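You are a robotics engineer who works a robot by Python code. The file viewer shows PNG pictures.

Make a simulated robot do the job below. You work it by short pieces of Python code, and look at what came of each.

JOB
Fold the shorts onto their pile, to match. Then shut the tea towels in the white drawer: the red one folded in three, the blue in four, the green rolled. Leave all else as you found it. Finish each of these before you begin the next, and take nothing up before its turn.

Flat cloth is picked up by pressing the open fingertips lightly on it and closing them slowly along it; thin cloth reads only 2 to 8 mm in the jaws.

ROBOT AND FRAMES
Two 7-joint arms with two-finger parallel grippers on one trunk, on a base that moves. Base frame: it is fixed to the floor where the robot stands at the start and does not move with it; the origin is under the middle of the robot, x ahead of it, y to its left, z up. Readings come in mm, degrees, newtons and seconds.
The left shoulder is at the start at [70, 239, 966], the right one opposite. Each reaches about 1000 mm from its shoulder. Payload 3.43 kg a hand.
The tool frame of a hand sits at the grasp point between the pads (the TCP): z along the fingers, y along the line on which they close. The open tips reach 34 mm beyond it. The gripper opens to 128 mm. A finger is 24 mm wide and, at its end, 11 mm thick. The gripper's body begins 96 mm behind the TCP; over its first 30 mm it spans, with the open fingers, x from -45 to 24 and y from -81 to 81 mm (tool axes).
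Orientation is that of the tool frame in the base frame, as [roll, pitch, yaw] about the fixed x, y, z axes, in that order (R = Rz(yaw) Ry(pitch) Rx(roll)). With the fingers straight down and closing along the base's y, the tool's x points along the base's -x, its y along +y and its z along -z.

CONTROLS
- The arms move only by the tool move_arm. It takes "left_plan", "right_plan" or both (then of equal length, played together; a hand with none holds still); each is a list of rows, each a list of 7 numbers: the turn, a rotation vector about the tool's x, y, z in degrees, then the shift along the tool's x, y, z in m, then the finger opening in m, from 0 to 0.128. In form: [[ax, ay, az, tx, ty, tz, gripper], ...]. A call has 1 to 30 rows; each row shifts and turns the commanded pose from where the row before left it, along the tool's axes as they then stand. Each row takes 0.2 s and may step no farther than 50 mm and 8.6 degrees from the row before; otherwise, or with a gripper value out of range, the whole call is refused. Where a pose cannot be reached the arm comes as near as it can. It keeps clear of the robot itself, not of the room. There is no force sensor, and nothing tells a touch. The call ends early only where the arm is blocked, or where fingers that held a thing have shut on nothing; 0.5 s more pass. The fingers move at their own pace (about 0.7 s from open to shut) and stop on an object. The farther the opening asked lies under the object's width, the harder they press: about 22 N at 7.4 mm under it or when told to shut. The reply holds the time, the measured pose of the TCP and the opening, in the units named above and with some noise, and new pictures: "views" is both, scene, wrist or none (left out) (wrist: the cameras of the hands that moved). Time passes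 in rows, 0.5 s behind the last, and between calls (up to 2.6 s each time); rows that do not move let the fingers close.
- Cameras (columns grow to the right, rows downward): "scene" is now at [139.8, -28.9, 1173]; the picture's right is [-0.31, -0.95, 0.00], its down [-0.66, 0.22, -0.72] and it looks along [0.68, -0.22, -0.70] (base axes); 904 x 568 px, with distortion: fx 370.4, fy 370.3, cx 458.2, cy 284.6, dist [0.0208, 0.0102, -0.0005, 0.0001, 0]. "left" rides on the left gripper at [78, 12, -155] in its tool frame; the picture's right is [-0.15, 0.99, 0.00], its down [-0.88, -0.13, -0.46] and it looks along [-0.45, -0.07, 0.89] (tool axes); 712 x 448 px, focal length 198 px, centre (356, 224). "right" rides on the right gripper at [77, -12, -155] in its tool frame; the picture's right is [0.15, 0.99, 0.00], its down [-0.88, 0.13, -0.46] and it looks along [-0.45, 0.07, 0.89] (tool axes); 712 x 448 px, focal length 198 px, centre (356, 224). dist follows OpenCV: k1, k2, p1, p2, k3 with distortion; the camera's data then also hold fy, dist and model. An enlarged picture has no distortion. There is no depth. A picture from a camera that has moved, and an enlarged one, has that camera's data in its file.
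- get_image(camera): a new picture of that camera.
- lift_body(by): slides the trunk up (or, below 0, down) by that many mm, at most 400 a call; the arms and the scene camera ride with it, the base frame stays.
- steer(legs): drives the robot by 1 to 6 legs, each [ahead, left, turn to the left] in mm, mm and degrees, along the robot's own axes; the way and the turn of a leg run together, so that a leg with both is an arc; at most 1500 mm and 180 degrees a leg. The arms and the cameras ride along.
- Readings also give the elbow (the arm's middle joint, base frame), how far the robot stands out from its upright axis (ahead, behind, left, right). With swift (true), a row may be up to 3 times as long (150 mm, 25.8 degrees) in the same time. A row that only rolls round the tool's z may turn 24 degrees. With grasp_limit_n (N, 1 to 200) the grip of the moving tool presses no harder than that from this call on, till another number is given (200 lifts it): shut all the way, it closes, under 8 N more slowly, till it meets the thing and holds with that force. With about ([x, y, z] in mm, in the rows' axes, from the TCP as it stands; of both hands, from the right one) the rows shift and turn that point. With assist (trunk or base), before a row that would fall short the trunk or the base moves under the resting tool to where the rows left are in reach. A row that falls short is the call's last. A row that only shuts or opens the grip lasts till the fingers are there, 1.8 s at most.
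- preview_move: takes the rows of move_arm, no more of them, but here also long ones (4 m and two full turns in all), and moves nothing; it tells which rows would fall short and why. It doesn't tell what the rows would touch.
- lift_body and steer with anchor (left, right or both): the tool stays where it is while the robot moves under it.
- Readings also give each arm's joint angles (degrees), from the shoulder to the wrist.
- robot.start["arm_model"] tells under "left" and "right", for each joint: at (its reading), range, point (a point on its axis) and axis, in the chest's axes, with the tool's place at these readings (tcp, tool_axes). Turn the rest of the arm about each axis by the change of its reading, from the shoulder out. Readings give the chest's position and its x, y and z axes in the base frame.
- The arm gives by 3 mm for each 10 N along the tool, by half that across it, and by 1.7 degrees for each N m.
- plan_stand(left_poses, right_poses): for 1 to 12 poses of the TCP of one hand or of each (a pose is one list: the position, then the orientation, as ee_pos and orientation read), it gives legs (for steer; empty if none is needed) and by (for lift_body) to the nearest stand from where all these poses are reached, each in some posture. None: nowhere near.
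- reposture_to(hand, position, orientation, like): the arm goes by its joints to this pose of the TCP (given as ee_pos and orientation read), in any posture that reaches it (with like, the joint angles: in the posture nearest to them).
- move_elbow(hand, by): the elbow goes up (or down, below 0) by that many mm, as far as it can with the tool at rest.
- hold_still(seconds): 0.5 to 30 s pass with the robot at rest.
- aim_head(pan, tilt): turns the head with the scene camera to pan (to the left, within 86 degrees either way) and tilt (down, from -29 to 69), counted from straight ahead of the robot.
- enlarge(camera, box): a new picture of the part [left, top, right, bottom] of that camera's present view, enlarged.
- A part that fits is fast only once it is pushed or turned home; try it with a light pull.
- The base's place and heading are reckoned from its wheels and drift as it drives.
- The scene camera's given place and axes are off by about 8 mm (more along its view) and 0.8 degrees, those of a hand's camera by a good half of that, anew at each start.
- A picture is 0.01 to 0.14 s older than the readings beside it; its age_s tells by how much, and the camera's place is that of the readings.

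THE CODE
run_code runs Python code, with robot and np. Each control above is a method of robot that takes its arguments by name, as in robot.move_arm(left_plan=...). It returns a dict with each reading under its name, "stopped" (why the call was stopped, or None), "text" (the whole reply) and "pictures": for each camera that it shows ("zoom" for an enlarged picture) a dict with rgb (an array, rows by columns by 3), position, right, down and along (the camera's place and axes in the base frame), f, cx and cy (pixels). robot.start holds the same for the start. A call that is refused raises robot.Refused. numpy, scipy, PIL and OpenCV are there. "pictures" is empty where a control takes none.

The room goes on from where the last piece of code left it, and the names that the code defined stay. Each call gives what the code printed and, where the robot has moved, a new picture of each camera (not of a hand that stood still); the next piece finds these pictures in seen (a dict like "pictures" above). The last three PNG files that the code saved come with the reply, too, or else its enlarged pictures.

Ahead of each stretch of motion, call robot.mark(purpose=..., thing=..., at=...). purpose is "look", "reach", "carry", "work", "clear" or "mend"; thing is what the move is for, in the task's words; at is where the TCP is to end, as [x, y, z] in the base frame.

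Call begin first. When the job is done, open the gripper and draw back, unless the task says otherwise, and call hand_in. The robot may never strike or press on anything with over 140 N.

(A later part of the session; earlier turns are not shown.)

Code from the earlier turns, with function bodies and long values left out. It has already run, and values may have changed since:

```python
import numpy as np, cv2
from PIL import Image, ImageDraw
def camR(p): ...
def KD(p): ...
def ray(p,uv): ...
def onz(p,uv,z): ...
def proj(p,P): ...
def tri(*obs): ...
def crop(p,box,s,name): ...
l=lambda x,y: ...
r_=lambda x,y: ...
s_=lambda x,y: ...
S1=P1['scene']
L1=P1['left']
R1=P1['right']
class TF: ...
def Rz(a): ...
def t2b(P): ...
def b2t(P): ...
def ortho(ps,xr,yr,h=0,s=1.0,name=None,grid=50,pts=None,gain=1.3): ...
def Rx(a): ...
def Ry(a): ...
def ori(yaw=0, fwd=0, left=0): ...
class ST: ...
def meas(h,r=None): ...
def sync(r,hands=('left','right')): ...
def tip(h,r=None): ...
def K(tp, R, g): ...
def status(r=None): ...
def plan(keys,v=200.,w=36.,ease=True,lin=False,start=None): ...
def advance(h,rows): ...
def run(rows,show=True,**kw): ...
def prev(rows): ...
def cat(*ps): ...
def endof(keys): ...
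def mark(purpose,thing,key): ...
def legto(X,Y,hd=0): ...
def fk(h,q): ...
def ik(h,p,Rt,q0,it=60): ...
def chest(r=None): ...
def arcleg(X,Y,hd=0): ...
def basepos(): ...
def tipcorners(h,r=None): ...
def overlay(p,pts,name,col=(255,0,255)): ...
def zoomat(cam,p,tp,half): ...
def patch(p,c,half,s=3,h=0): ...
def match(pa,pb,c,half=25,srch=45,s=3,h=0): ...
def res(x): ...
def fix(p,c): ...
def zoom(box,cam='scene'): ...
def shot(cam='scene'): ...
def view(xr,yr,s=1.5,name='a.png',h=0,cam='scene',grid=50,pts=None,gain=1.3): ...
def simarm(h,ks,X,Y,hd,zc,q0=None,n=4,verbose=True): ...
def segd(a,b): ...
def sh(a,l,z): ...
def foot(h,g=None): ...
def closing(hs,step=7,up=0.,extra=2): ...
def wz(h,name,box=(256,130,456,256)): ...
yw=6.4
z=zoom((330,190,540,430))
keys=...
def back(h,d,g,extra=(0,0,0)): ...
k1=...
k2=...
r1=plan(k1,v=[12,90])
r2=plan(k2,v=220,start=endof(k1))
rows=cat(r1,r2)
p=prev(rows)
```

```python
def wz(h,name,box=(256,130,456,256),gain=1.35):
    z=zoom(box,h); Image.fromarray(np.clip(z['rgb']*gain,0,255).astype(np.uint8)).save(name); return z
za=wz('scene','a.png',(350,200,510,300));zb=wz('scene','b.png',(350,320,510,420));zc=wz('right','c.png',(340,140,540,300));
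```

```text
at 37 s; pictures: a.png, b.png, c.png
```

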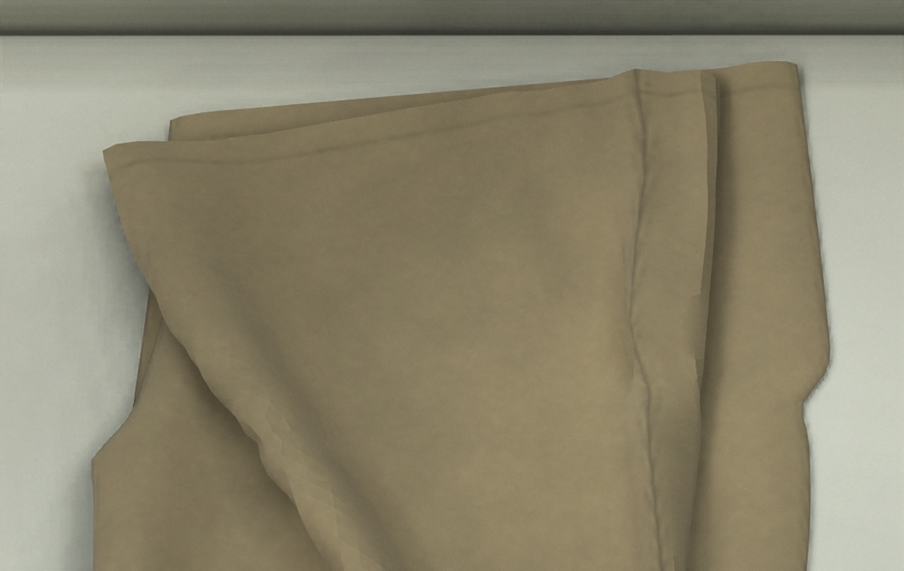

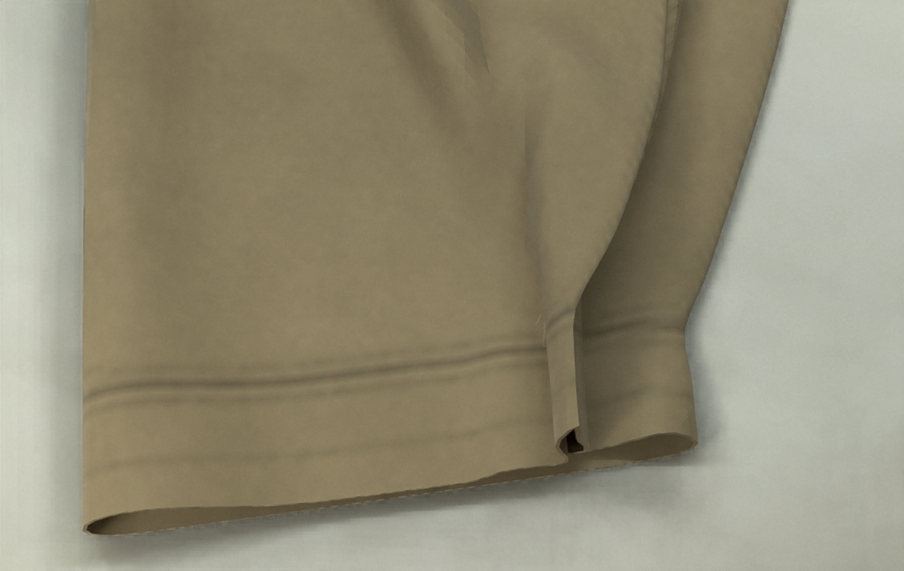

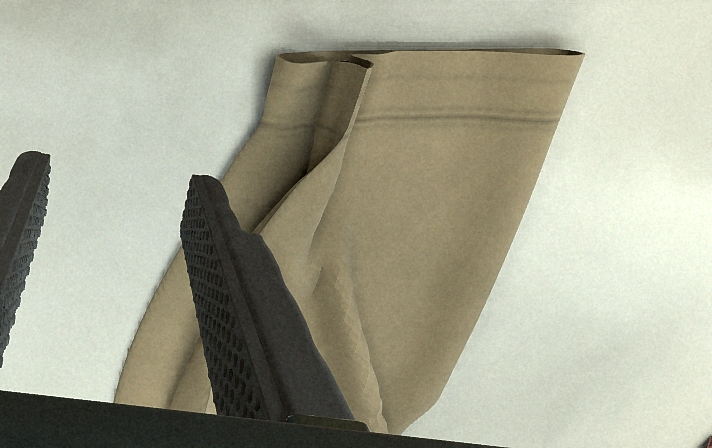

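```python
robot.mark(purpose='look',thing='wall shelf over the pile',at=[float(x) for x in ST.cmd['left'][0]])
r=robot.aim_head(pan=0,tilt=47); ST.last=r; S3=fix(r['pictures']['scene'],'scene')
R1f=fix(R1,'right');L1f=fix(L1,'left');S1f=fix(S1,'scene')
print('sofa',b2t(tri((L1f,(381,136)),(R1f,(430,167)),(S1f,(346,541)))[0]))
for uv in [(369,62),(398,106),(440,112),(497,80),(516,15),(383,0)]: print('base',[onz(R1f,uv,z) for z in (200,260)])
```

```text
sofa [-270.9  348.3 -685.8]
base [array([ 110.5, -273.5,  200. ]), array([ 124.3, -274.6,  260. ])]
base [array([ 254.8, -107.1,  200. ]), array([ 260.7, -117.3,  260. ])]
base [array([249.6, 100. , 200. ]), array([255.7,  78.6, 260. ])]
base [array([ 89.6, 314.4, 200. ]), array([104.5, 281.2, 260. ])]
base [array([-125.8,  290.8,  200. ]), array([-99.2, 259. , 260. ])]
base [array([ -89.7, -252.7,  200. ]), array([ -65.1, -255. ,  260. ])]
at 39 s; pictures: scene
```

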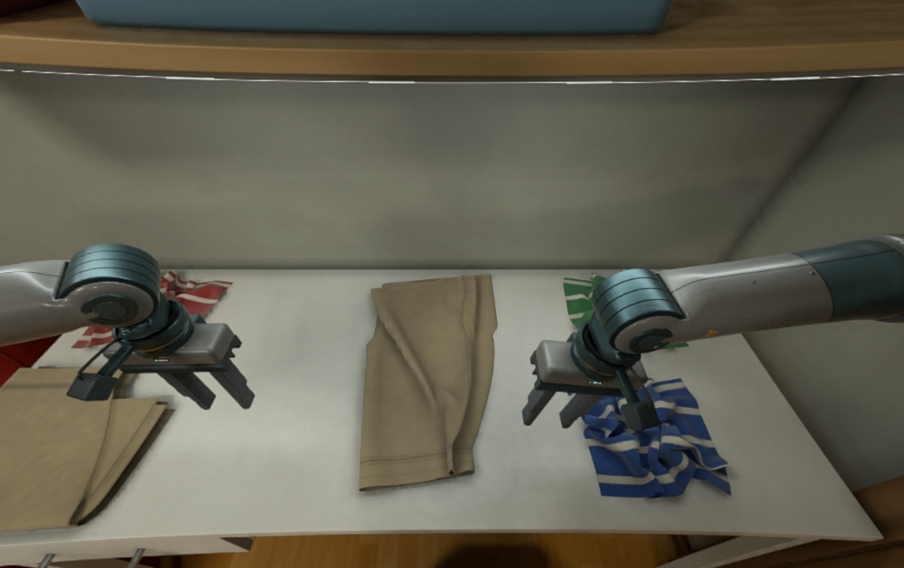

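```python
def ln(p,uv):
    o,v=ray(p,uv); return b2t(o),v@Rz(TF.ang)
def isect(a,b):
    A=np.array([[a[1][0],-b[1][0]],[a[1][2],-b[1][2]]]); s=np.linalg.solve(A,(b[0]-a[0])[[0,2]]); return a[0]+s[0]*a[1]
print('shelf low edge',isect(ln(S1f,(450,22.5)),ln(S3,(450,75))),'top',isect(ln(S1f,(450,9)),ln(S3,(450,51))),'led',isect(ln(S1f,(450,30)),ln(S3,(450,83))))
def oL(yaw=0,fwd=0,left=0,spin=0): return ori(yaw,fwd,left)@Rz(-spin)
# spin: yaw of the hand about its own axis (as seen from above)
print(np.round(oL(0,0,0,-90),2))
for h,sp,Y0,Y1 in (('left',-90,-408,272),('right',90,-552,127)):
    print(h); ks=[K([100,Y0,5],oL(7,0,0,sp),0),K([150,Y0,250],oL(0,0,0,sp),0),K([150,Y0,500],oL(0,20,0,sp),0)]
    simarm(h,ks,-272,-534,0,1244,n=8)
    ks=[K([150,Y0+540,500],oL(0,20,0,sp),0),K([215,Y1,500],oL(0,20,0,sp),0),K([20,Y1,300],oL(0,0,0,sp),0),K([120,Y1,200],oL(0,-15,0,sp),0),K([230,Y1,55],oL(0,-45,0,sp),0)]
    simarm(h,ks,-272,6,0,1244,n=8)
```

```text
shelf low edge [236.7  34.3 582.2] top [233.6  34.1 601.4] led [263.   35.4 567.2]
[[-0.  1.  0.]
 [ 1.  0.  0.]
 [ 0.  0. -1.]]
left
left tip [ 100. -408.    5.] err 0 q [  68.   34. -106.  130.   58.  -81.   18.] elb [137. -79. 343.] wr [ 100. -408.  275.]
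left tip [ 150. -408.  250.] err 0 q [ 94.  36. -89. 133.  95. -90.   7.] elb [160. -70. 516.] wr [ 150. -408.  520.]
left tip [ 150. -408.  500.] err 0 q [ 121.   34.  -73.  130.  113. -101.   10.] elb [107. -80. 689.] wr [  58. -408.  754.]
left tip [150. 132. 500.] err 0 q [ 115.   32.  -65.  130.  112. -108.   12.] elb [133. 447. 658.] wr [ 58. 132. 754.]
left tip [215. 272. 500.] err 0 q [ 107.   51.  -62.  124.  104. -113.  -15.] elb [ 68. 562. 588.] wr [123. 272. 754.]
left tip [ 20. 272. 300.] err 55 q [  72.   55.  -48.  142.  119. -113.    2.] elb [ 57. 581. 427.] wr [102. 281. 576.]
left tip [120. 272. 200.] err 0 q [  60.   51.  -56.  129.   97. -113.  -14.] elb [ 54. 564. 358.] wr [190. 272. 461.]
left tip [230. 272.  55.] err 0 q [  65.   32.  -83.   68.  100. -113.  -50.] elb [142. 444. 331.] wr [421. 272. 246.]
right
right tip [ 100. -552.    5.] err 0 q [  81.   13. -119.  123. -115.   69. -161.] elb [ 211. -843.  408.] wr [ 100. -552.  275.]
right tip [ 150. -552.  250.] err 0 q [ 105.   19. -101.  125.  -81.   77. -166.] elb [ 198. -880.  589.] wr [ 150. -552.  520.]
right tip [ 150. -552.  500.] err 0 q [ 130.   20.  -85.  122.  -67.   90. -167.] elb [ 107. -887.  759.] wr [  58. -552.  754.]
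right tip [150. -12. 500.] err 0 q [ 123.   19.  -76.  122.  -70.   98. -164.] elb [ 138. -339.  722.] wr [ 58. -12. 754.]
right tip [215. 127. 500.] err 0 q [ 117.    0.  -76.   98.  -81.  103. -170.] elb [ 173. -201.  688.] wr [123. 127. 754.]
right tip [ 20. 127. 300.] err 0 q [ 100.   -6.  -83.  123.  -78.   89. -141.] elb [ 209. -154.  568.] wr [ 20. 127. 570.]
right tip [120. 127. 200.] err 0 q [  86.    1.  -90.  102.  -79.   88. -169.] elb [ 222. -210.  459.] wr [190. 127. 461.]
right tip [230. 127.  55.] err 136 q [  63.    5.  -79.   70.  -81.   98. -170.] elb [ 179. -238.  296.] wr [359.  47. 268.]
at 39 s; pictures: none, as the robot has not moved
```

```python
def oH(h,yaw=0,fwd=0,out=4): return oL(yaw,fwd,-out if h=='left' else out,-90)
for h,Y0,Y1 in (('left',-408,272),('right',-552,127)):
    ks=[K([100,Y0,5],oH(h,7),0),K([130,Y0,250],oH(h,0,15),0),K([165,Y0,475],oH(h,0,30),0)]
    simarm(h,ks,-272,-534,0,1244,n=8)
    ks=[K([137,Y0+534,475],oH(h,0,30),0),K([212,Y1,455],oH(h,0,42),0),K([110,Y1,345],oH(h,0,10),0),K([15,Y1,240],oH(h,0,-20),0),K([130,Y1,170],oH(h,0,-25),0),K([225,Y1,55],oH(h,0,-35),0)]
    simarm(h,ks,-300,0,0,1244,n=8)
yw=7.6
keys={'left':[K([110,-270,90],oH('left',4,0,4)@Rz(-25),52),K([88,-345,45],oH('left',yw),52),K([90,-385,35],oH('left',yw),52),K([91,-408,24],oH('left',yw),52)],
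      'right':[K([112,-560,90],oH('right',4,0,6)@Rz(-25),52),K([104,-503,30],oH('right',yw),52),K([108,-530,20],oH('right',yw),52),K([111,-553,19],oH('right',yw),52)]}
rows=plan(keys,v=[200,130,70,70],w=41); p=prev(rows)
```

```text
left tip [ 100. -408.    5.] err 0 q [  68.   37. -106.  132.   56.  -77.   17.] elb [124. -59. 343.] wr [  98. -389.  274.]
left tip [ 130. -408.  250.] err 25 q [  72.   31.  -63.  142.   84. -113.   14.] elb [163. -98. 386.] wr [  97. -402.  517.]
left tip [ 165. -408.  475.] err 0 q [ 104.   31.  -56.  139.  100. -113.   17.] elb [158. -95. 600.] wr [  30. -389.  708.]
left tip [137. 126. 475.] err 0 q [ 105.   31.  -56.  139.  100. -113.   16.] elb [130. 439. 601.] wr [  2. 145. 708.]
left tip [212. 272. 455.] err 3 q [  85.   56.  -43.  142.   80. -108.  -16.] elb [ 24. 584. 489.] wr [ 35. 291. 658.]
left tip [110. 272. 345.] err 0 q [  77.   57.  -46.  141.  103. -111.   -7.] elb [ 18. 587. 453.] wr [ 63. 291. 610.]
left tip [ 15. 272. 240.] err 0 q [  62.   59.  -55.  138.  111. -108.   -7.] elb [ -7. 592. 390.] wr [107. 291. 493.]
left tip [130. 272. 170.] err 0 q [  59.   49.  -60.  112.   99. -112.  -26.] elb [ 33. 547. 349.] wr [244. 291. 414.]
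left tip [225. 272.  55.] err 0 q [  59.   35.  -67.   75.   89. -113.  -49.] elb [ 88. 460. 306.] wr [379. 291. 276.]
right tip [ 100. -552.    5.] err 0 q [  61.   22.  -97.  124. -122.   87.    6.] elb [ 152. -905.  289.] wr [ 102. -571.  274.]
right tip [ 130. -552.  250.] err 0 q [  83.   17.  -79.  140. -102.  105.   29.] elb [ 211. -866.  446.] wr [  60. -571.  510.]
right tip [ 165. -552.  475.] err 0 q [107.  15. -62. 132. -85. 113.  25.] elb [ 193. -855.  624.] wr [  30. -571.  708.]
right tip [137. -18. 475.] err 0 q [136.  21. -93. 132. -78.  78.  19.] elb [  51. -363.  784.] wr [  2. -37. 708.]
right tip [212. 127. 455.] err 0 q [ 133.   -0. -100.  116.  -95.   77.   27.] elb [  81. -203.  777.] wr [ 32. 108. 655.]
right tip [110. 127. 345.] err 0 q [120.   0. -97. 115. -76.  72.  22.] elb [ 140. -210.  697.] wr [ 63. 108. 610.]
right tip [ 15. 127. 240.] err 0 q [101.   1. -99. 112. -64.  68.  15.] elb [ 188. -213.  563.] wr [107. 108. 493.]
right tip [130. 127. 170.] err 0 q [  91.    2. -103.   89.  -63.   76.   -8.] elb [ 195. -218.  488.] wr [244. 108. 414.]
right tip [225. 127.  55.] err 0 q [  76.  -10. -105.   44.  -60.   90.  -39.] elb [ 170. -135.  382.] wr [379. 108. 276.]
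17 rows: every row is in reach
at 39 s; pictures: scene
```

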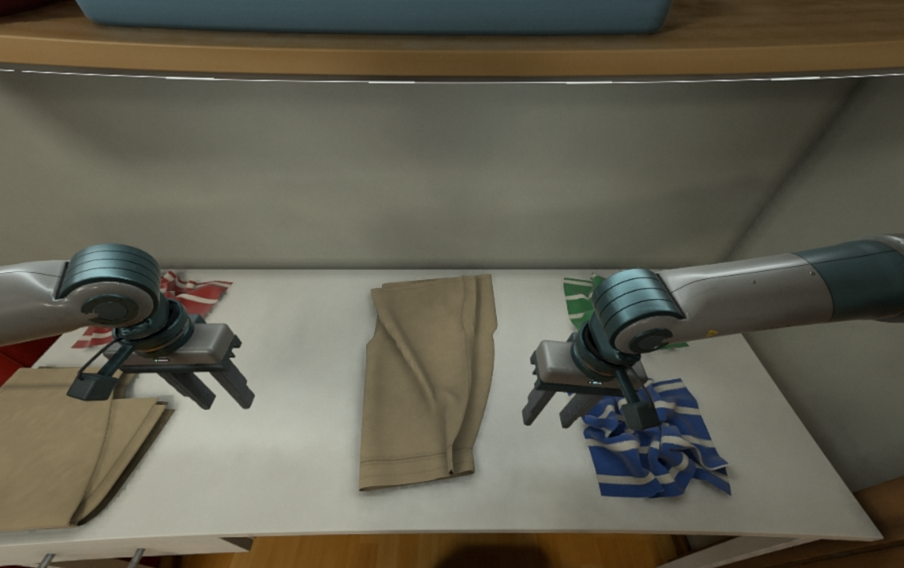

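```python
mark('reach','shorts',K([91,-408,24],oH('left',yw),52))
b,hd=basepos(); r=robot.steer(legs=[arcleg(-343,b[1],0)]); sync(r); print(basepos())
zs=view((-60,660),(-1230,400),s=0.95,grid=100)
```

```text
(array([-344.9, -533.1]), 0.0)
at 40 s; pictures: scene, right, left, a.png
```

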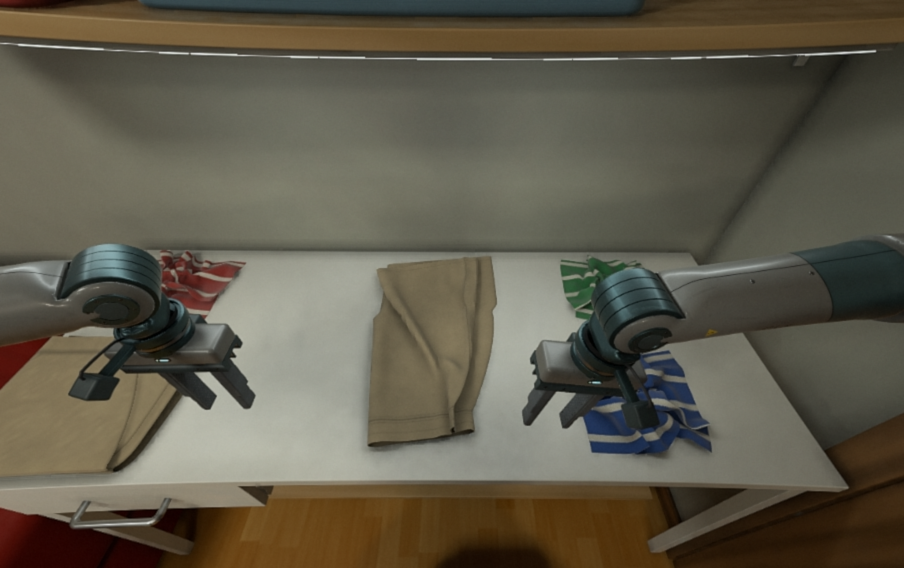

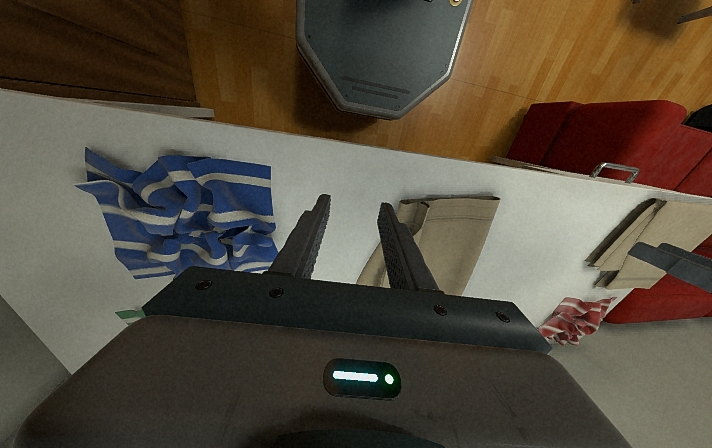

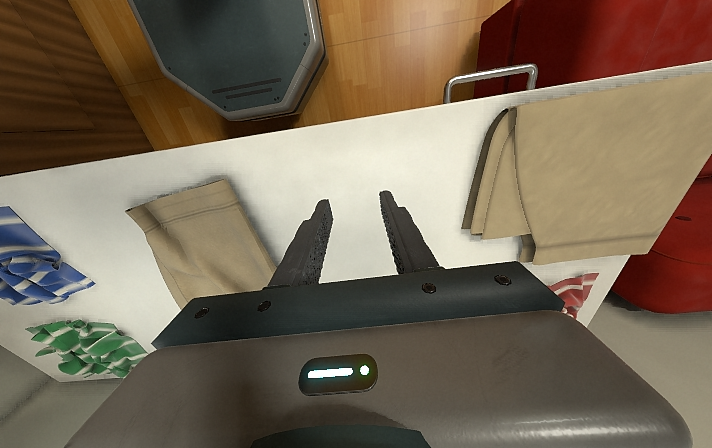

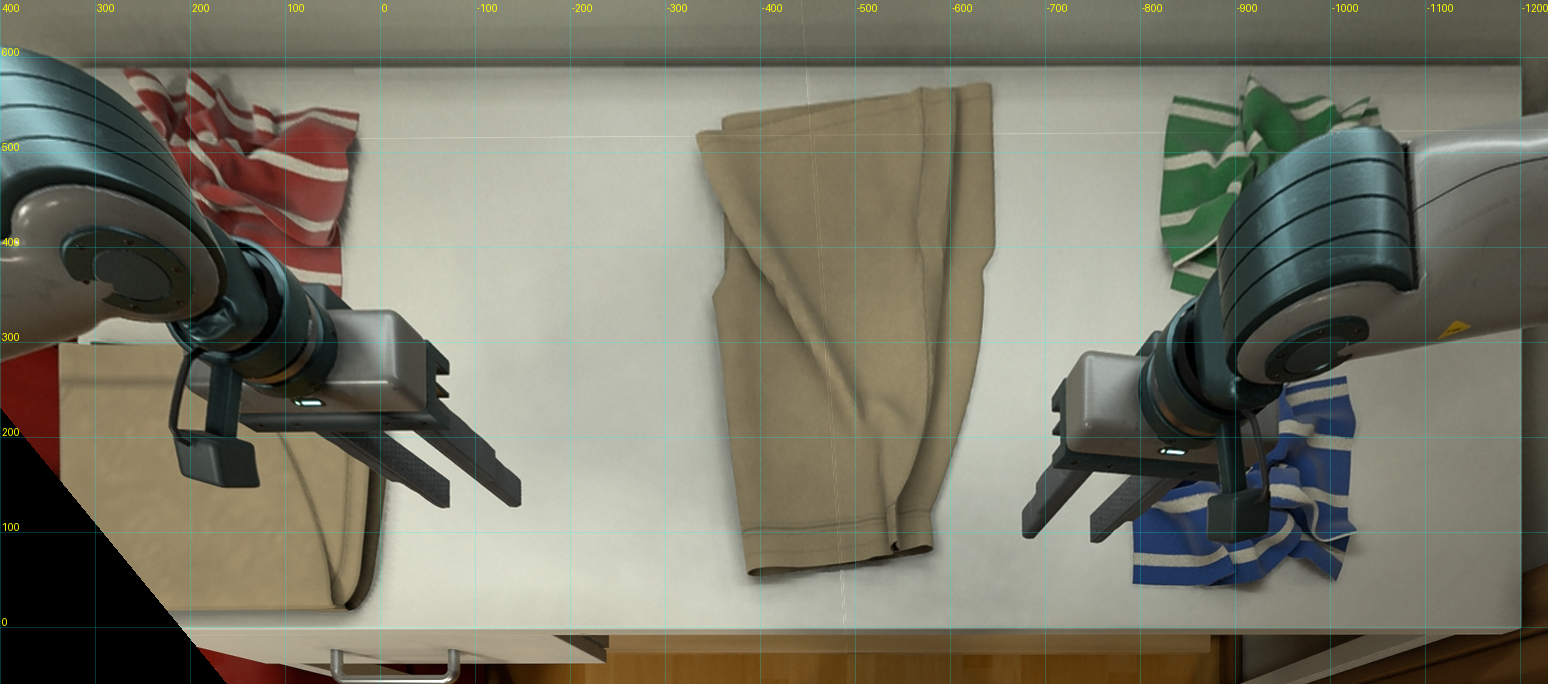

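```python
S4=shot(); print('shelf',isect(ln(S3,(450,75)),ln(S4,(450,52))),isect(ln(S1f,(450,22.5)),ln(S4,(450,52))))
keys={'left':[K([88,-270,90],oH('left',4,0,4)@Rz(-25),52),K([88,-345,45],oH('left',yw),52),K([90,-385,35],oH('left',yw),52),K([91,-408,24],oH('left',yw),52)],
      'right':[K([92,-560,95],oH('right',4,0,6)@Rz(-25),52),K([104,-503,32],oH('right',yw),52),K([108,-530,20],oH('right',yw),52),K([111,-553,19],oH('right',yw),52)]}
rows=plan(keys,v=[200,130,70,70],w=41); p=prev(rows)
if 'every row' in p['text']:
    mark('reach','shorts',keys['left'][-1]); r=run(rows); wz('right','a.png',(226,100,486,264))
```

```text
shelf [ 255.1 -543.2  576.6] [228.9  34.1 583.4]
17 rows: every row is in reach
t 44.6 stopped None base [166.5, -621.6, -19.3] chest z 1243.7
left tip [  90.4 -408.7   25. ] dir [0.01, -0.07, -1.0] g 52.1 err [-0.8 -0.5  1. ] elb [ 61.7 -58.5 356. ] q [ 69.6  37.7 -99.5 125.9  62.9 -78.4   9.1]
right tip [ 110.2 -553.3   19.6] dir [-0.01, 0.07, -1.0] g 51.8 err [-0.8  0.   0.6] elb [ 111.8 -906.6  341. ] q [  69.9   22.3  -98.5  115.  -113.9   79.9   -2.2]
at 45 s; pictures: scene, right, left, a.png
```

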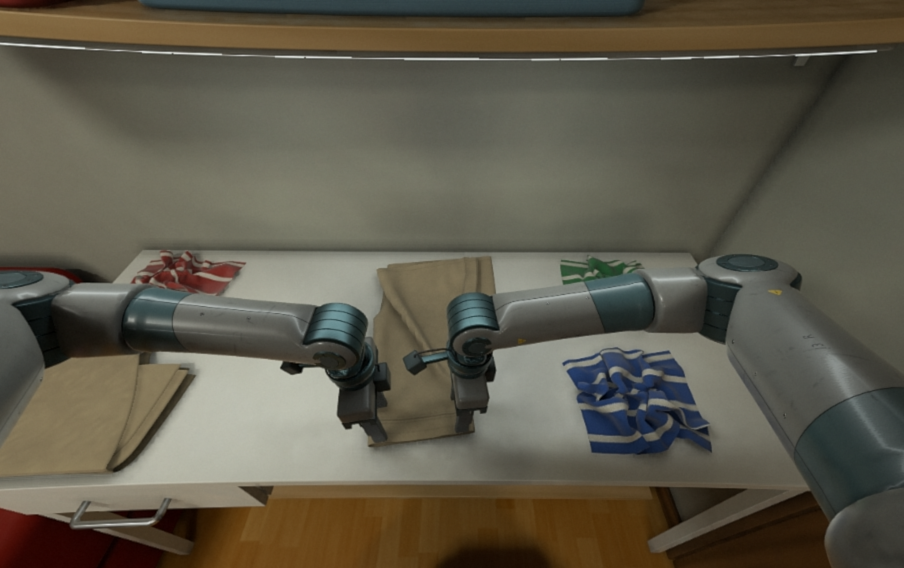

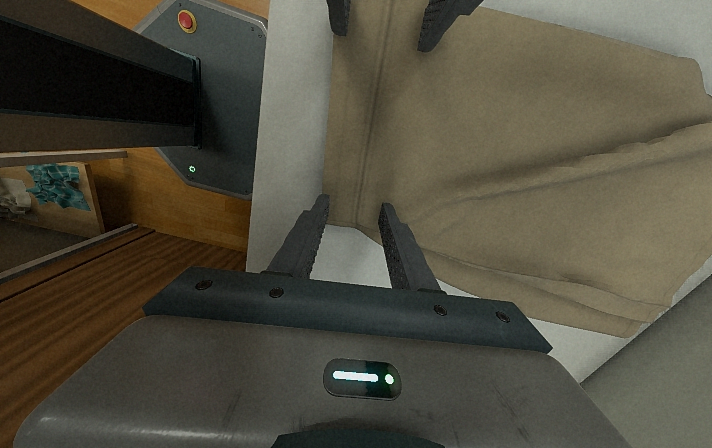

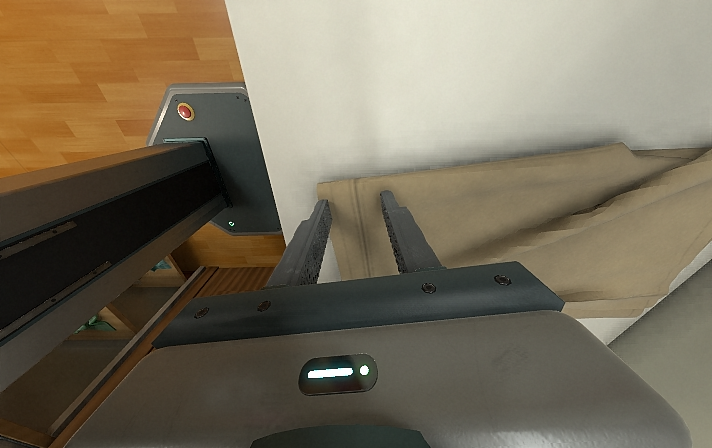

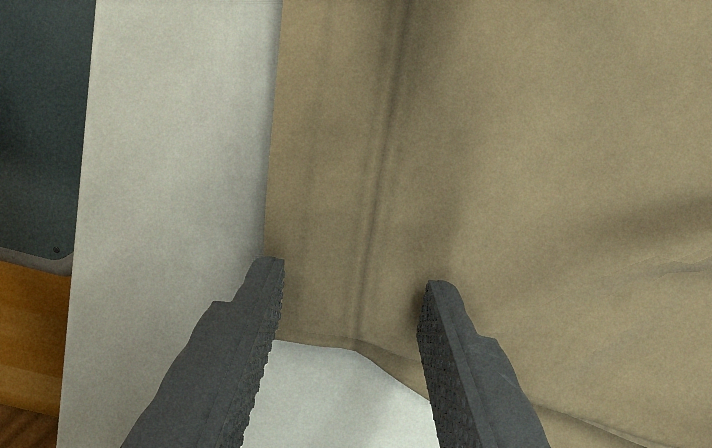

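```python
keys={'left':[K([93,-408,3],oH('left',yw),52)],'right':[K([113,-555,3],oH('right',yw),52)]}
mark('reach','shorts',keys['left'][-1]); r=run(plan(keys,v=35))
e=[ST.last[h+'_ee_pos'][2]-ST.cmd[h][0][2] for h in('left','right')]
if all(1.5<x<8 for x in e):
    mark('work','shorts',ST.cmd['left']); r=run(closing(['left','right'],up=0,extra=1))
    wz('left','a.png');wz('right','b.png');wz('scene','c.png',(340,370,500,470))
```

```text
t 45.8 stopped None base [166.4, -621.6, -19.3] chest z 1244.1
left tip [  92.  -408.9    7.2] dir [0.01, -0.07, -1.0] g 51.4 err [-1.3 -0.5  4.2] elb [ 59.2 -60.4 346. ] q [  67.9   37.4 -100.2  123.9   61.1  -77.1    8.1]
right tip [ 111.7 -553.8    7.5] dir [-0.01, 0.07, -1.0] g 52.1 err [-0.7  1.5  4.5] elb [ 108.6 -906.6  334. ] q [  68.8   22.2  -99.   113.4 -114.7   78.9   -3.3]
!! time: 48.8
left_ee_pos: [622.3, -648.0, 800.8]
left_orientation: [179.8, 4.5, 78.1]
left_grip_width: 11.5
left_joint angles: [68.1, 37.6, -99.9, 124.0, 61.3, -76.7, 7.5]
left_elbow: [704.0, -307.0, 1105.0]
right_ee_pos: [591.9, -794.7, 800.8]
right_orientation: [-179.9, -4.6, 78.2]
right_grip_width: 14.3
right_joint angles: [68.9, 22.6, -98.6, 113.6, -114.6, 78.6, -3.3]
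right_elbow: [470.0, -1126.0, 1092.0]
left joints allow a turn about the tool's z of: [200.0, -190.0]
right joints allow a turn about the tool's z of: [200.0, -190.0]
trunk travel left (down, up): [-724.0, 216.0]
robot x, y, heading: [166.4, -621.6, -19.3]
stands out: [540.0, 300.0, 550.0, 440.0]
chest position: [173.2, -626.0, 1243.5]
chest axes: [[0.9445, -0.3285, -0.0036], [0.3285, 0.9445, -0.0004], [0.0035, -0.0008, 1.0]]
head pan, tilt: [0.0, 47.1]
stopped in row 6 (left hand): the held thing left the tool; the commanded pose is now the measured one
t 48.8 stopped stopped in row 6 (left hand): the held thing left the tool; the commanded pose is now the measured one base [166.4, -621.6, -19.3] chest z 1243.5
left tip [  94.6 -410.     8.9] dir [0.01, -0.08, -1.0] g 11.5 err [0. 0. 0.] elb [ 58.5 -58.5 347. ] q [ 68.1  37.6 -99.9 124.   61.3 -76.7   7.5]
right tip [ 113.5 -553.2    8.9] dir [-0.01, 0.08, -1.0] g 14.3 err [0. 0. 0.] elb [ 108.4 -908.8  334. ] q [  68.9   22.6  -98.6  113.6 -114.6   78.6   -3.3]
Traceback (most recent call last):
  File "code37", line 5, in <module>
    mark('work','shorts',ST.cmd['left']); r=run(closing(['left','right'],up=0,extra=1))
                                            ~~~^^^^^^^^^^^^^^^^^^^^^^^^^^^^^^^^^^^^^^^^
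RuntimeError: stopped
at 49 s; pictures: scene, right, left
```

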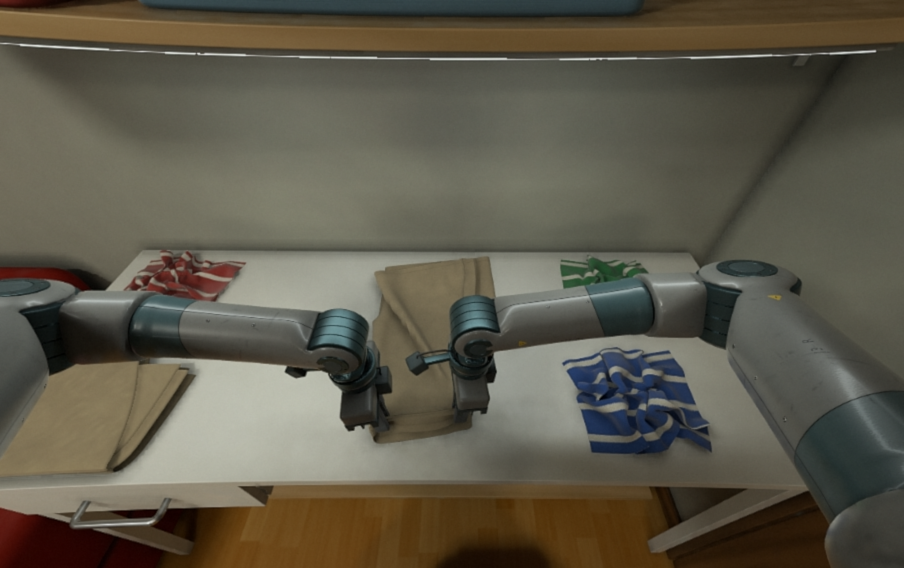

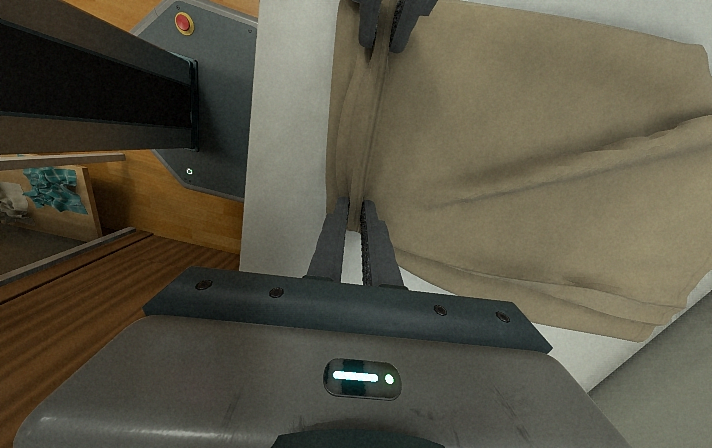

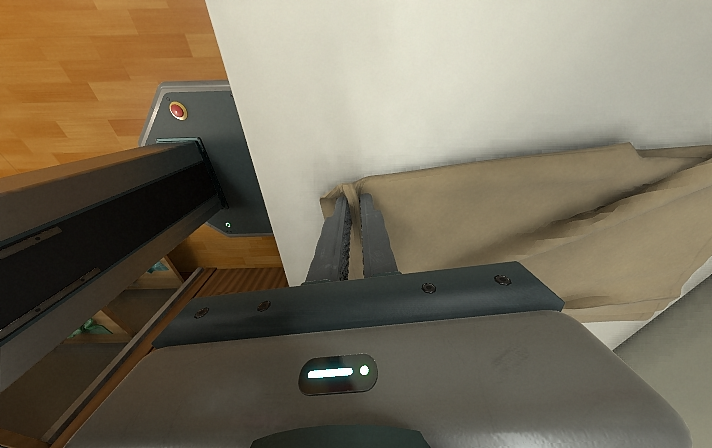

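```python
wz('left','a.png',(286,150,426,238));wz('right','b.png',(286,160,426,248));wz('scene','c.png',(340,370,500,470));
```

```text
at 49 s; pictures: a.png, b.png, c.png
```

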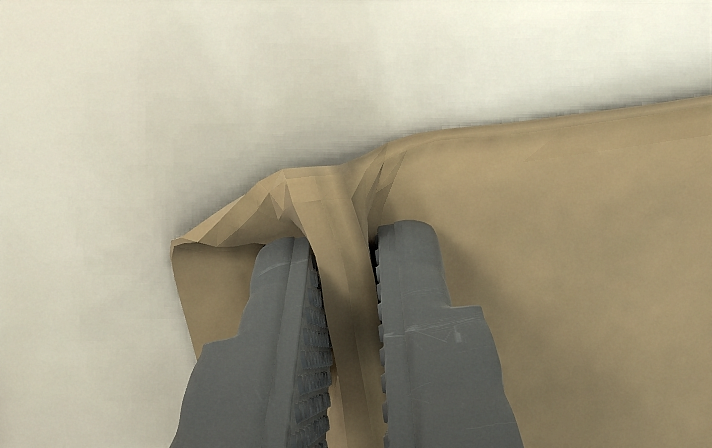

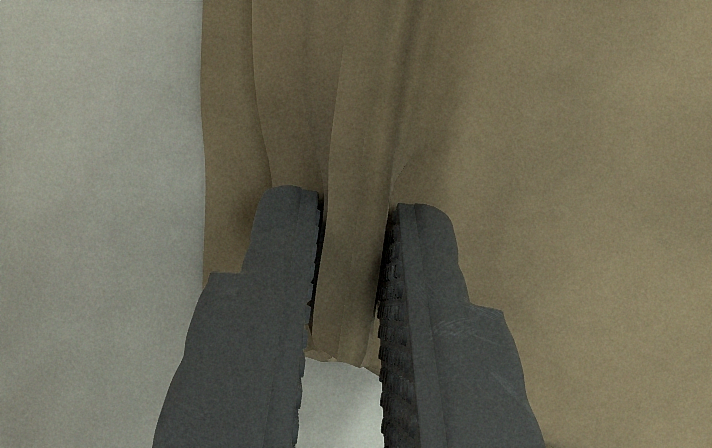

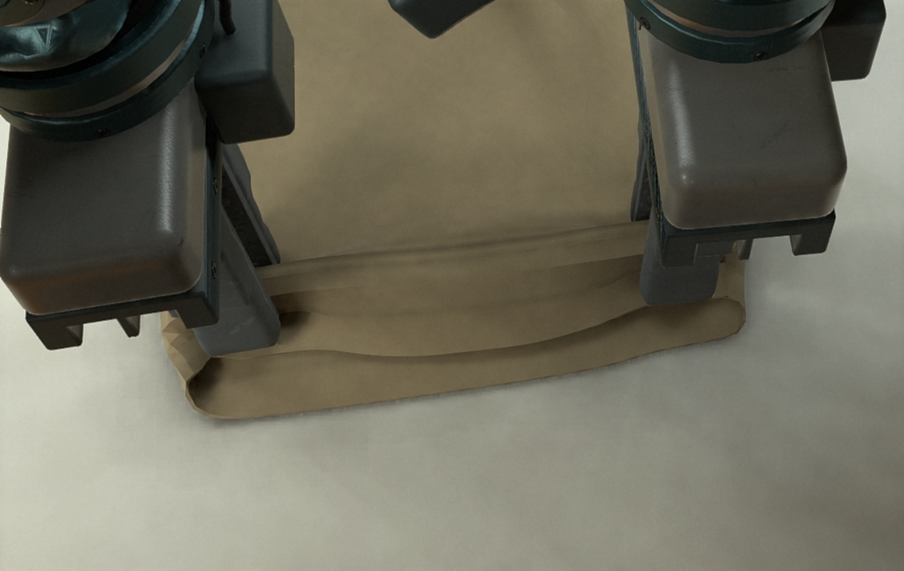

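```python
ST.g={'left':0,'right':0}
rows={h:[[0,0,0,0,0,0,0.]] for h in('left','right')}
keys={'left':[K([100,-410,45],oH('left',5,3),0),K([125,-410,130],oH('left',2,8),0)],'right':[K([116,-554,45],oH('right',5,3),0),K([131,-556,130],oH('right',2,8),0)]}
rows=cat(rows,plan(keys,v=[70,120])); mark('carry','shorts',keys['left'][-1]); r=run(rows)
wz('right','b.png',(226,100,486,264));wz('scene','c.png',(320,310,540,450));
```

```text
t 51.5 stopped None base [166.5, -621.6, -19.3] chest z 1243.7
left tip [ 124.6 -409.7  128.6] dir [0.14, -0.06, -0.99] g 11.2 err [-0.3  0.4 -1.4] elb [ 77.8 -56.  418. ] q [ 79.3  38.2 -94.1 132.6  67.8 -85.    7. ]
right tip [ 130.7 -555.9  128.9] dir [0.14, 0.08, -0.99] g 10.8 err [-0.3  0.1 -1.1] elb [ 125.8 -913.3  399. ] q [  77.8   23.3  -91.8  124.8 -111.7   88.2    9.4]
at 52 s; pictures: scene, right, left, b.png, c.png
```

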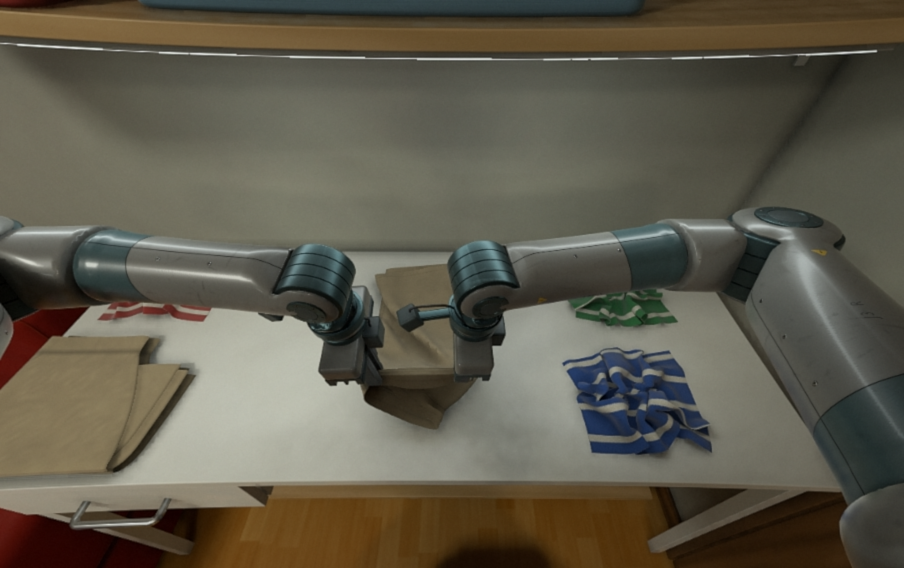

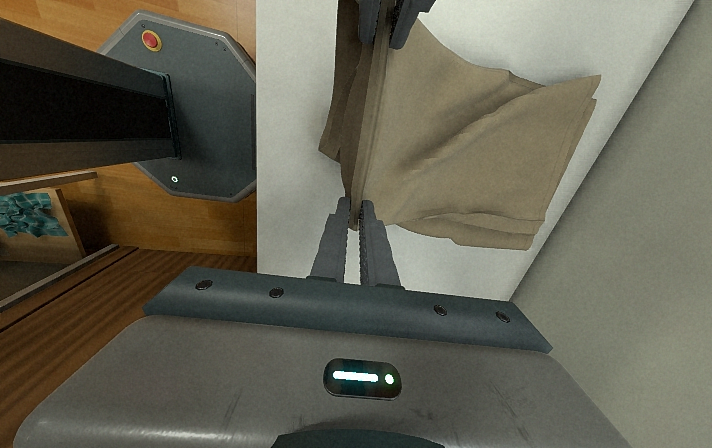

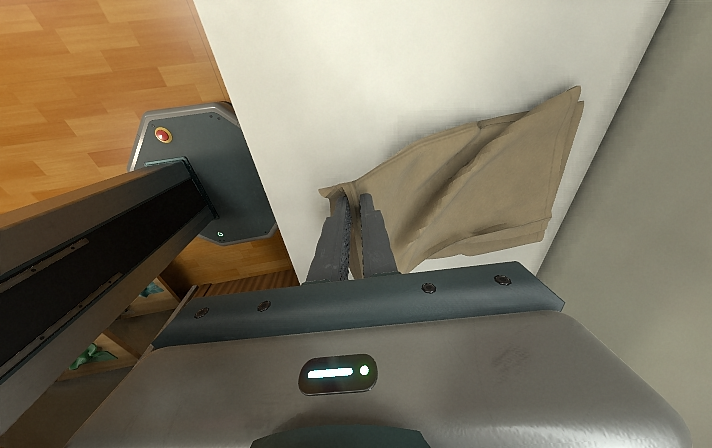

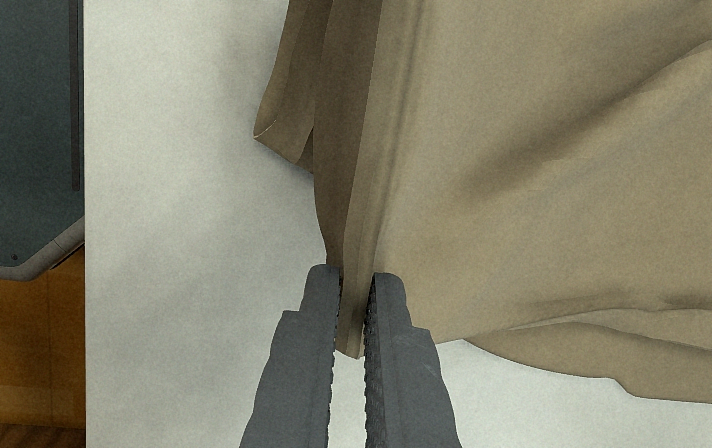

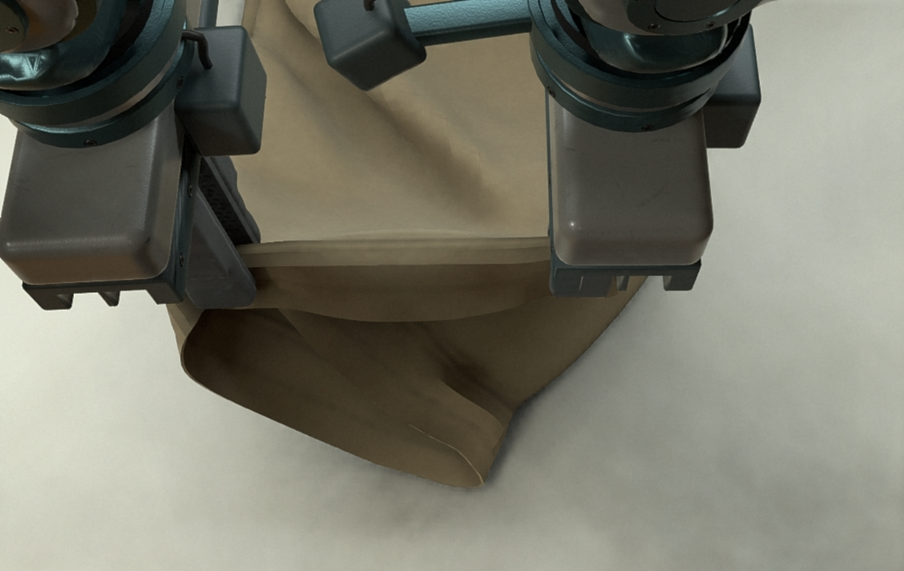

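```python
keys={'left':[K([88,-412,62],oH('left',5,3),0),K([76,-412,42],oH('left',yw,0),0),K([75,-412,42],oH('left',yw,0),0)],
      'right':[K([108,-550,100],oH('right',5,5),0),K([97,-553,50],oH('right',yw,2),0),K([94,-553,18],oH('right',yw,0),0)]}
mark('mend','shorts',keys['right'][-1]); r=run(plan(keys,v=[110,100,70]))
wz('right','b.png',(226,100,486,264));wz('scene','c.png',(330,360,520,480));
```

```text
t 54.1 stopped None base [166.5, -621.7, -19.3] chest z 1243.3
left tip [  75.2 -411.4   40.8] dir [0.01, -0.07, -1.0] g 11.5 err [ 0.3  0.6 -1.2] elb [ 62.6 -58.2 359. ] q [ 70.1  37.9 -98.8 129.7  63.1 -80.4  11.9]
right tip [  94.  -553.    17.1] dir [-0.0, 0.07, -1.0] g 11.2 err [-0.2 -0.1 -0.9] elb [ 108.  -907.9  333. ] q [  68.7   22.4  -98.6  117.6 -115.8   80.7    0.4]
at 54 s; pictures: scene, right, left, b.png, c.png
```

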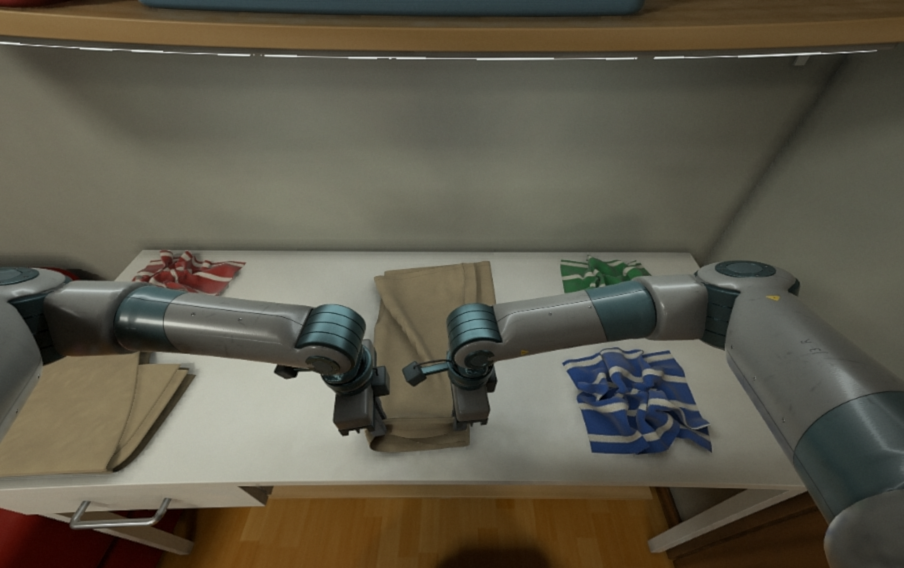

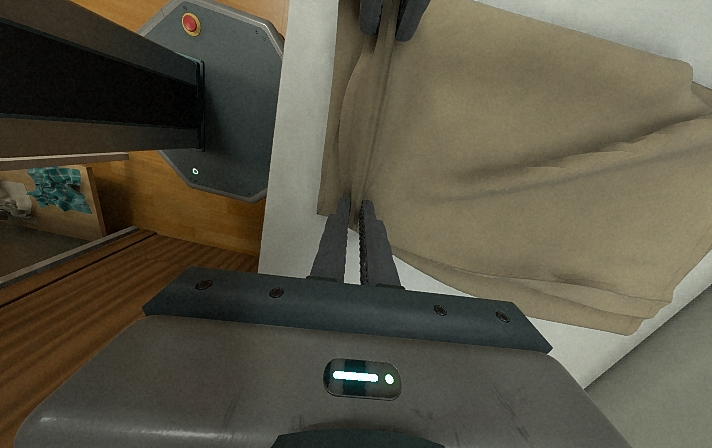

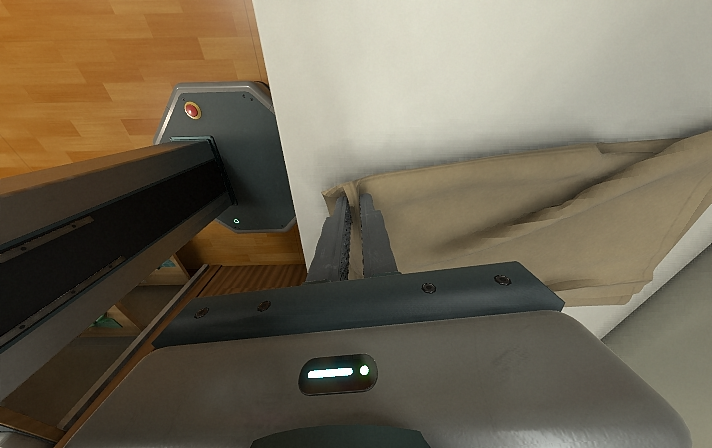

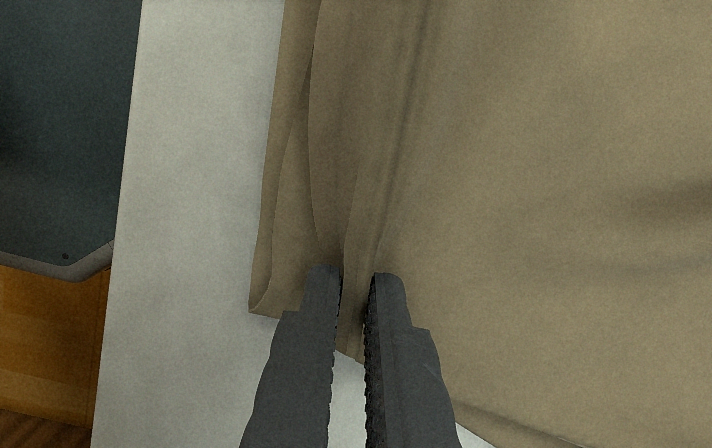

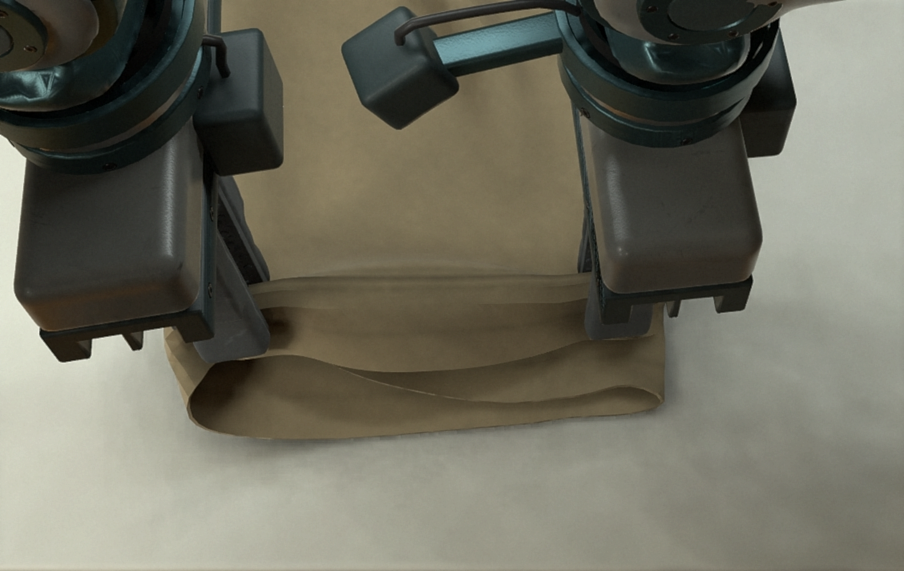

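```python
zr_=zoom((226,100,486,264),'right'); zs_=zoom((330,360,520,480))
print(b2t(tri((zr_,(249,312)),(zs_,(663,403)))[0]))
for uv in [(663,403),(450,432),(270,438),(190,410),(430,372),(500,402)]: print(uv,[b2t(onz(zs_,uv,TF.z+h)) for h in (3,20)])
view((0,200),(-660,-380),s=2.6,name='a.png',cam='right',h=6,pts=foot('right'),gain=1.4,grid=25);
```

```text
[  55.8 -573.3    9. ]
(663, 403) [array([  56.8, -572.1,    3. ]), array([  50.5, -571.5,   20. ])]
(450, 432) [array([  45.8, -491.3,    3. ]), array([  39.8, -492.6,   20. ])]
(270, 438) [array([  43.5, -423.5,    3. ]), array([  37.5, -426.6,   20. ])]
(190, 410) [array([  53.7, -391.7,    3. ]), array([  47.5, -395.5,   20. ])]
(430, 372) [array([  68.3, -482.1,    3. ]), array([  61.7, -483.7,   20. ])]
(500, 402) [array([  57. , -509.7,    3. ]), array([  50.7, -510.6,   20. ])]
at 54 s; pictures: a.png
```

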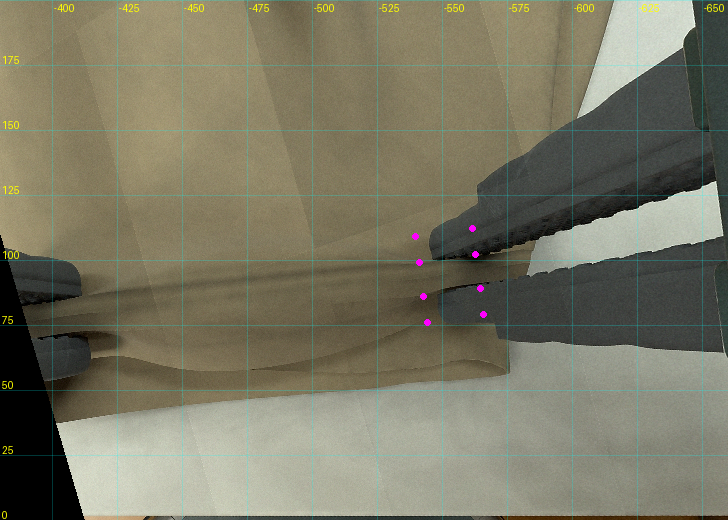

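```python
def hold(h,g=None): return (ST.cmd[h][0].copy(),ST.cmd[h][1].copy(),ST.g[h] if g is None else g)
k0={'right':[K([93,-553,6],oH('right',yw),0)]}
r0=plan(k0,v=40); r0['right']+=[[0,0,0,0,0,0,g/1000] for g in (20,28,36,44,50,50)]
st={'left':hold('left'),'right':(k0['right'][0][0],k0['right'][0][1],50)}
k1={'left':[K([75,-412,45],oH('left',yw),0),K([75,-412,65],oH('left',yw),0),K([76,-412,78],oH('left',yw),0)],
    'right':[K([90,-555,45],oH('right',yw,8),50),K([40,-540,65],oH('right',yw,32,2),66),K([22,-490,45],oH('right',yw,52,0),66)]}
r1=plan(k1,v=130,start=st)
r0['left']=[[0,0,0,0,0,0,0.]]*len(r0['right'])
rows=cat({h:r0[h] for h in('left','right')},r1); p=prev(rows)
if 'every row' in p['text']:
    mark('mend','shorts',k1['right'][-1]); r=run(rows)
    wz('right','b.png',(226,60,486,264));wz('scene','c.png',(330,360,520,480));
```

```text
18 rows: every row is in reach
t 58.4 stopped None base [166.5, -621.7, -19.3] chest z 1243.4
left tip [  76.4 -412.    76.5] dir [0.01, -0.07, -1.0] g 11.5 err [ 0.2 -0.  -1.5] elb [ 69.9 -57.7 380. ] q [ 73.5  37.9 -96.6 131.9  67.8 -82.6  13. ]
right tip [  22.4 -492.5   44.6] dir [0.78, 0.11, -0.62] g 65.5 err [-0.4 -2.7 -0.3] elb [  99.4 -589.9  372. ] q [  76.9  -23.  -144.5  132.  -149.9  115.8   73.4]
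at 59 s; pictures: scene, right, left, b.png, c.png
```

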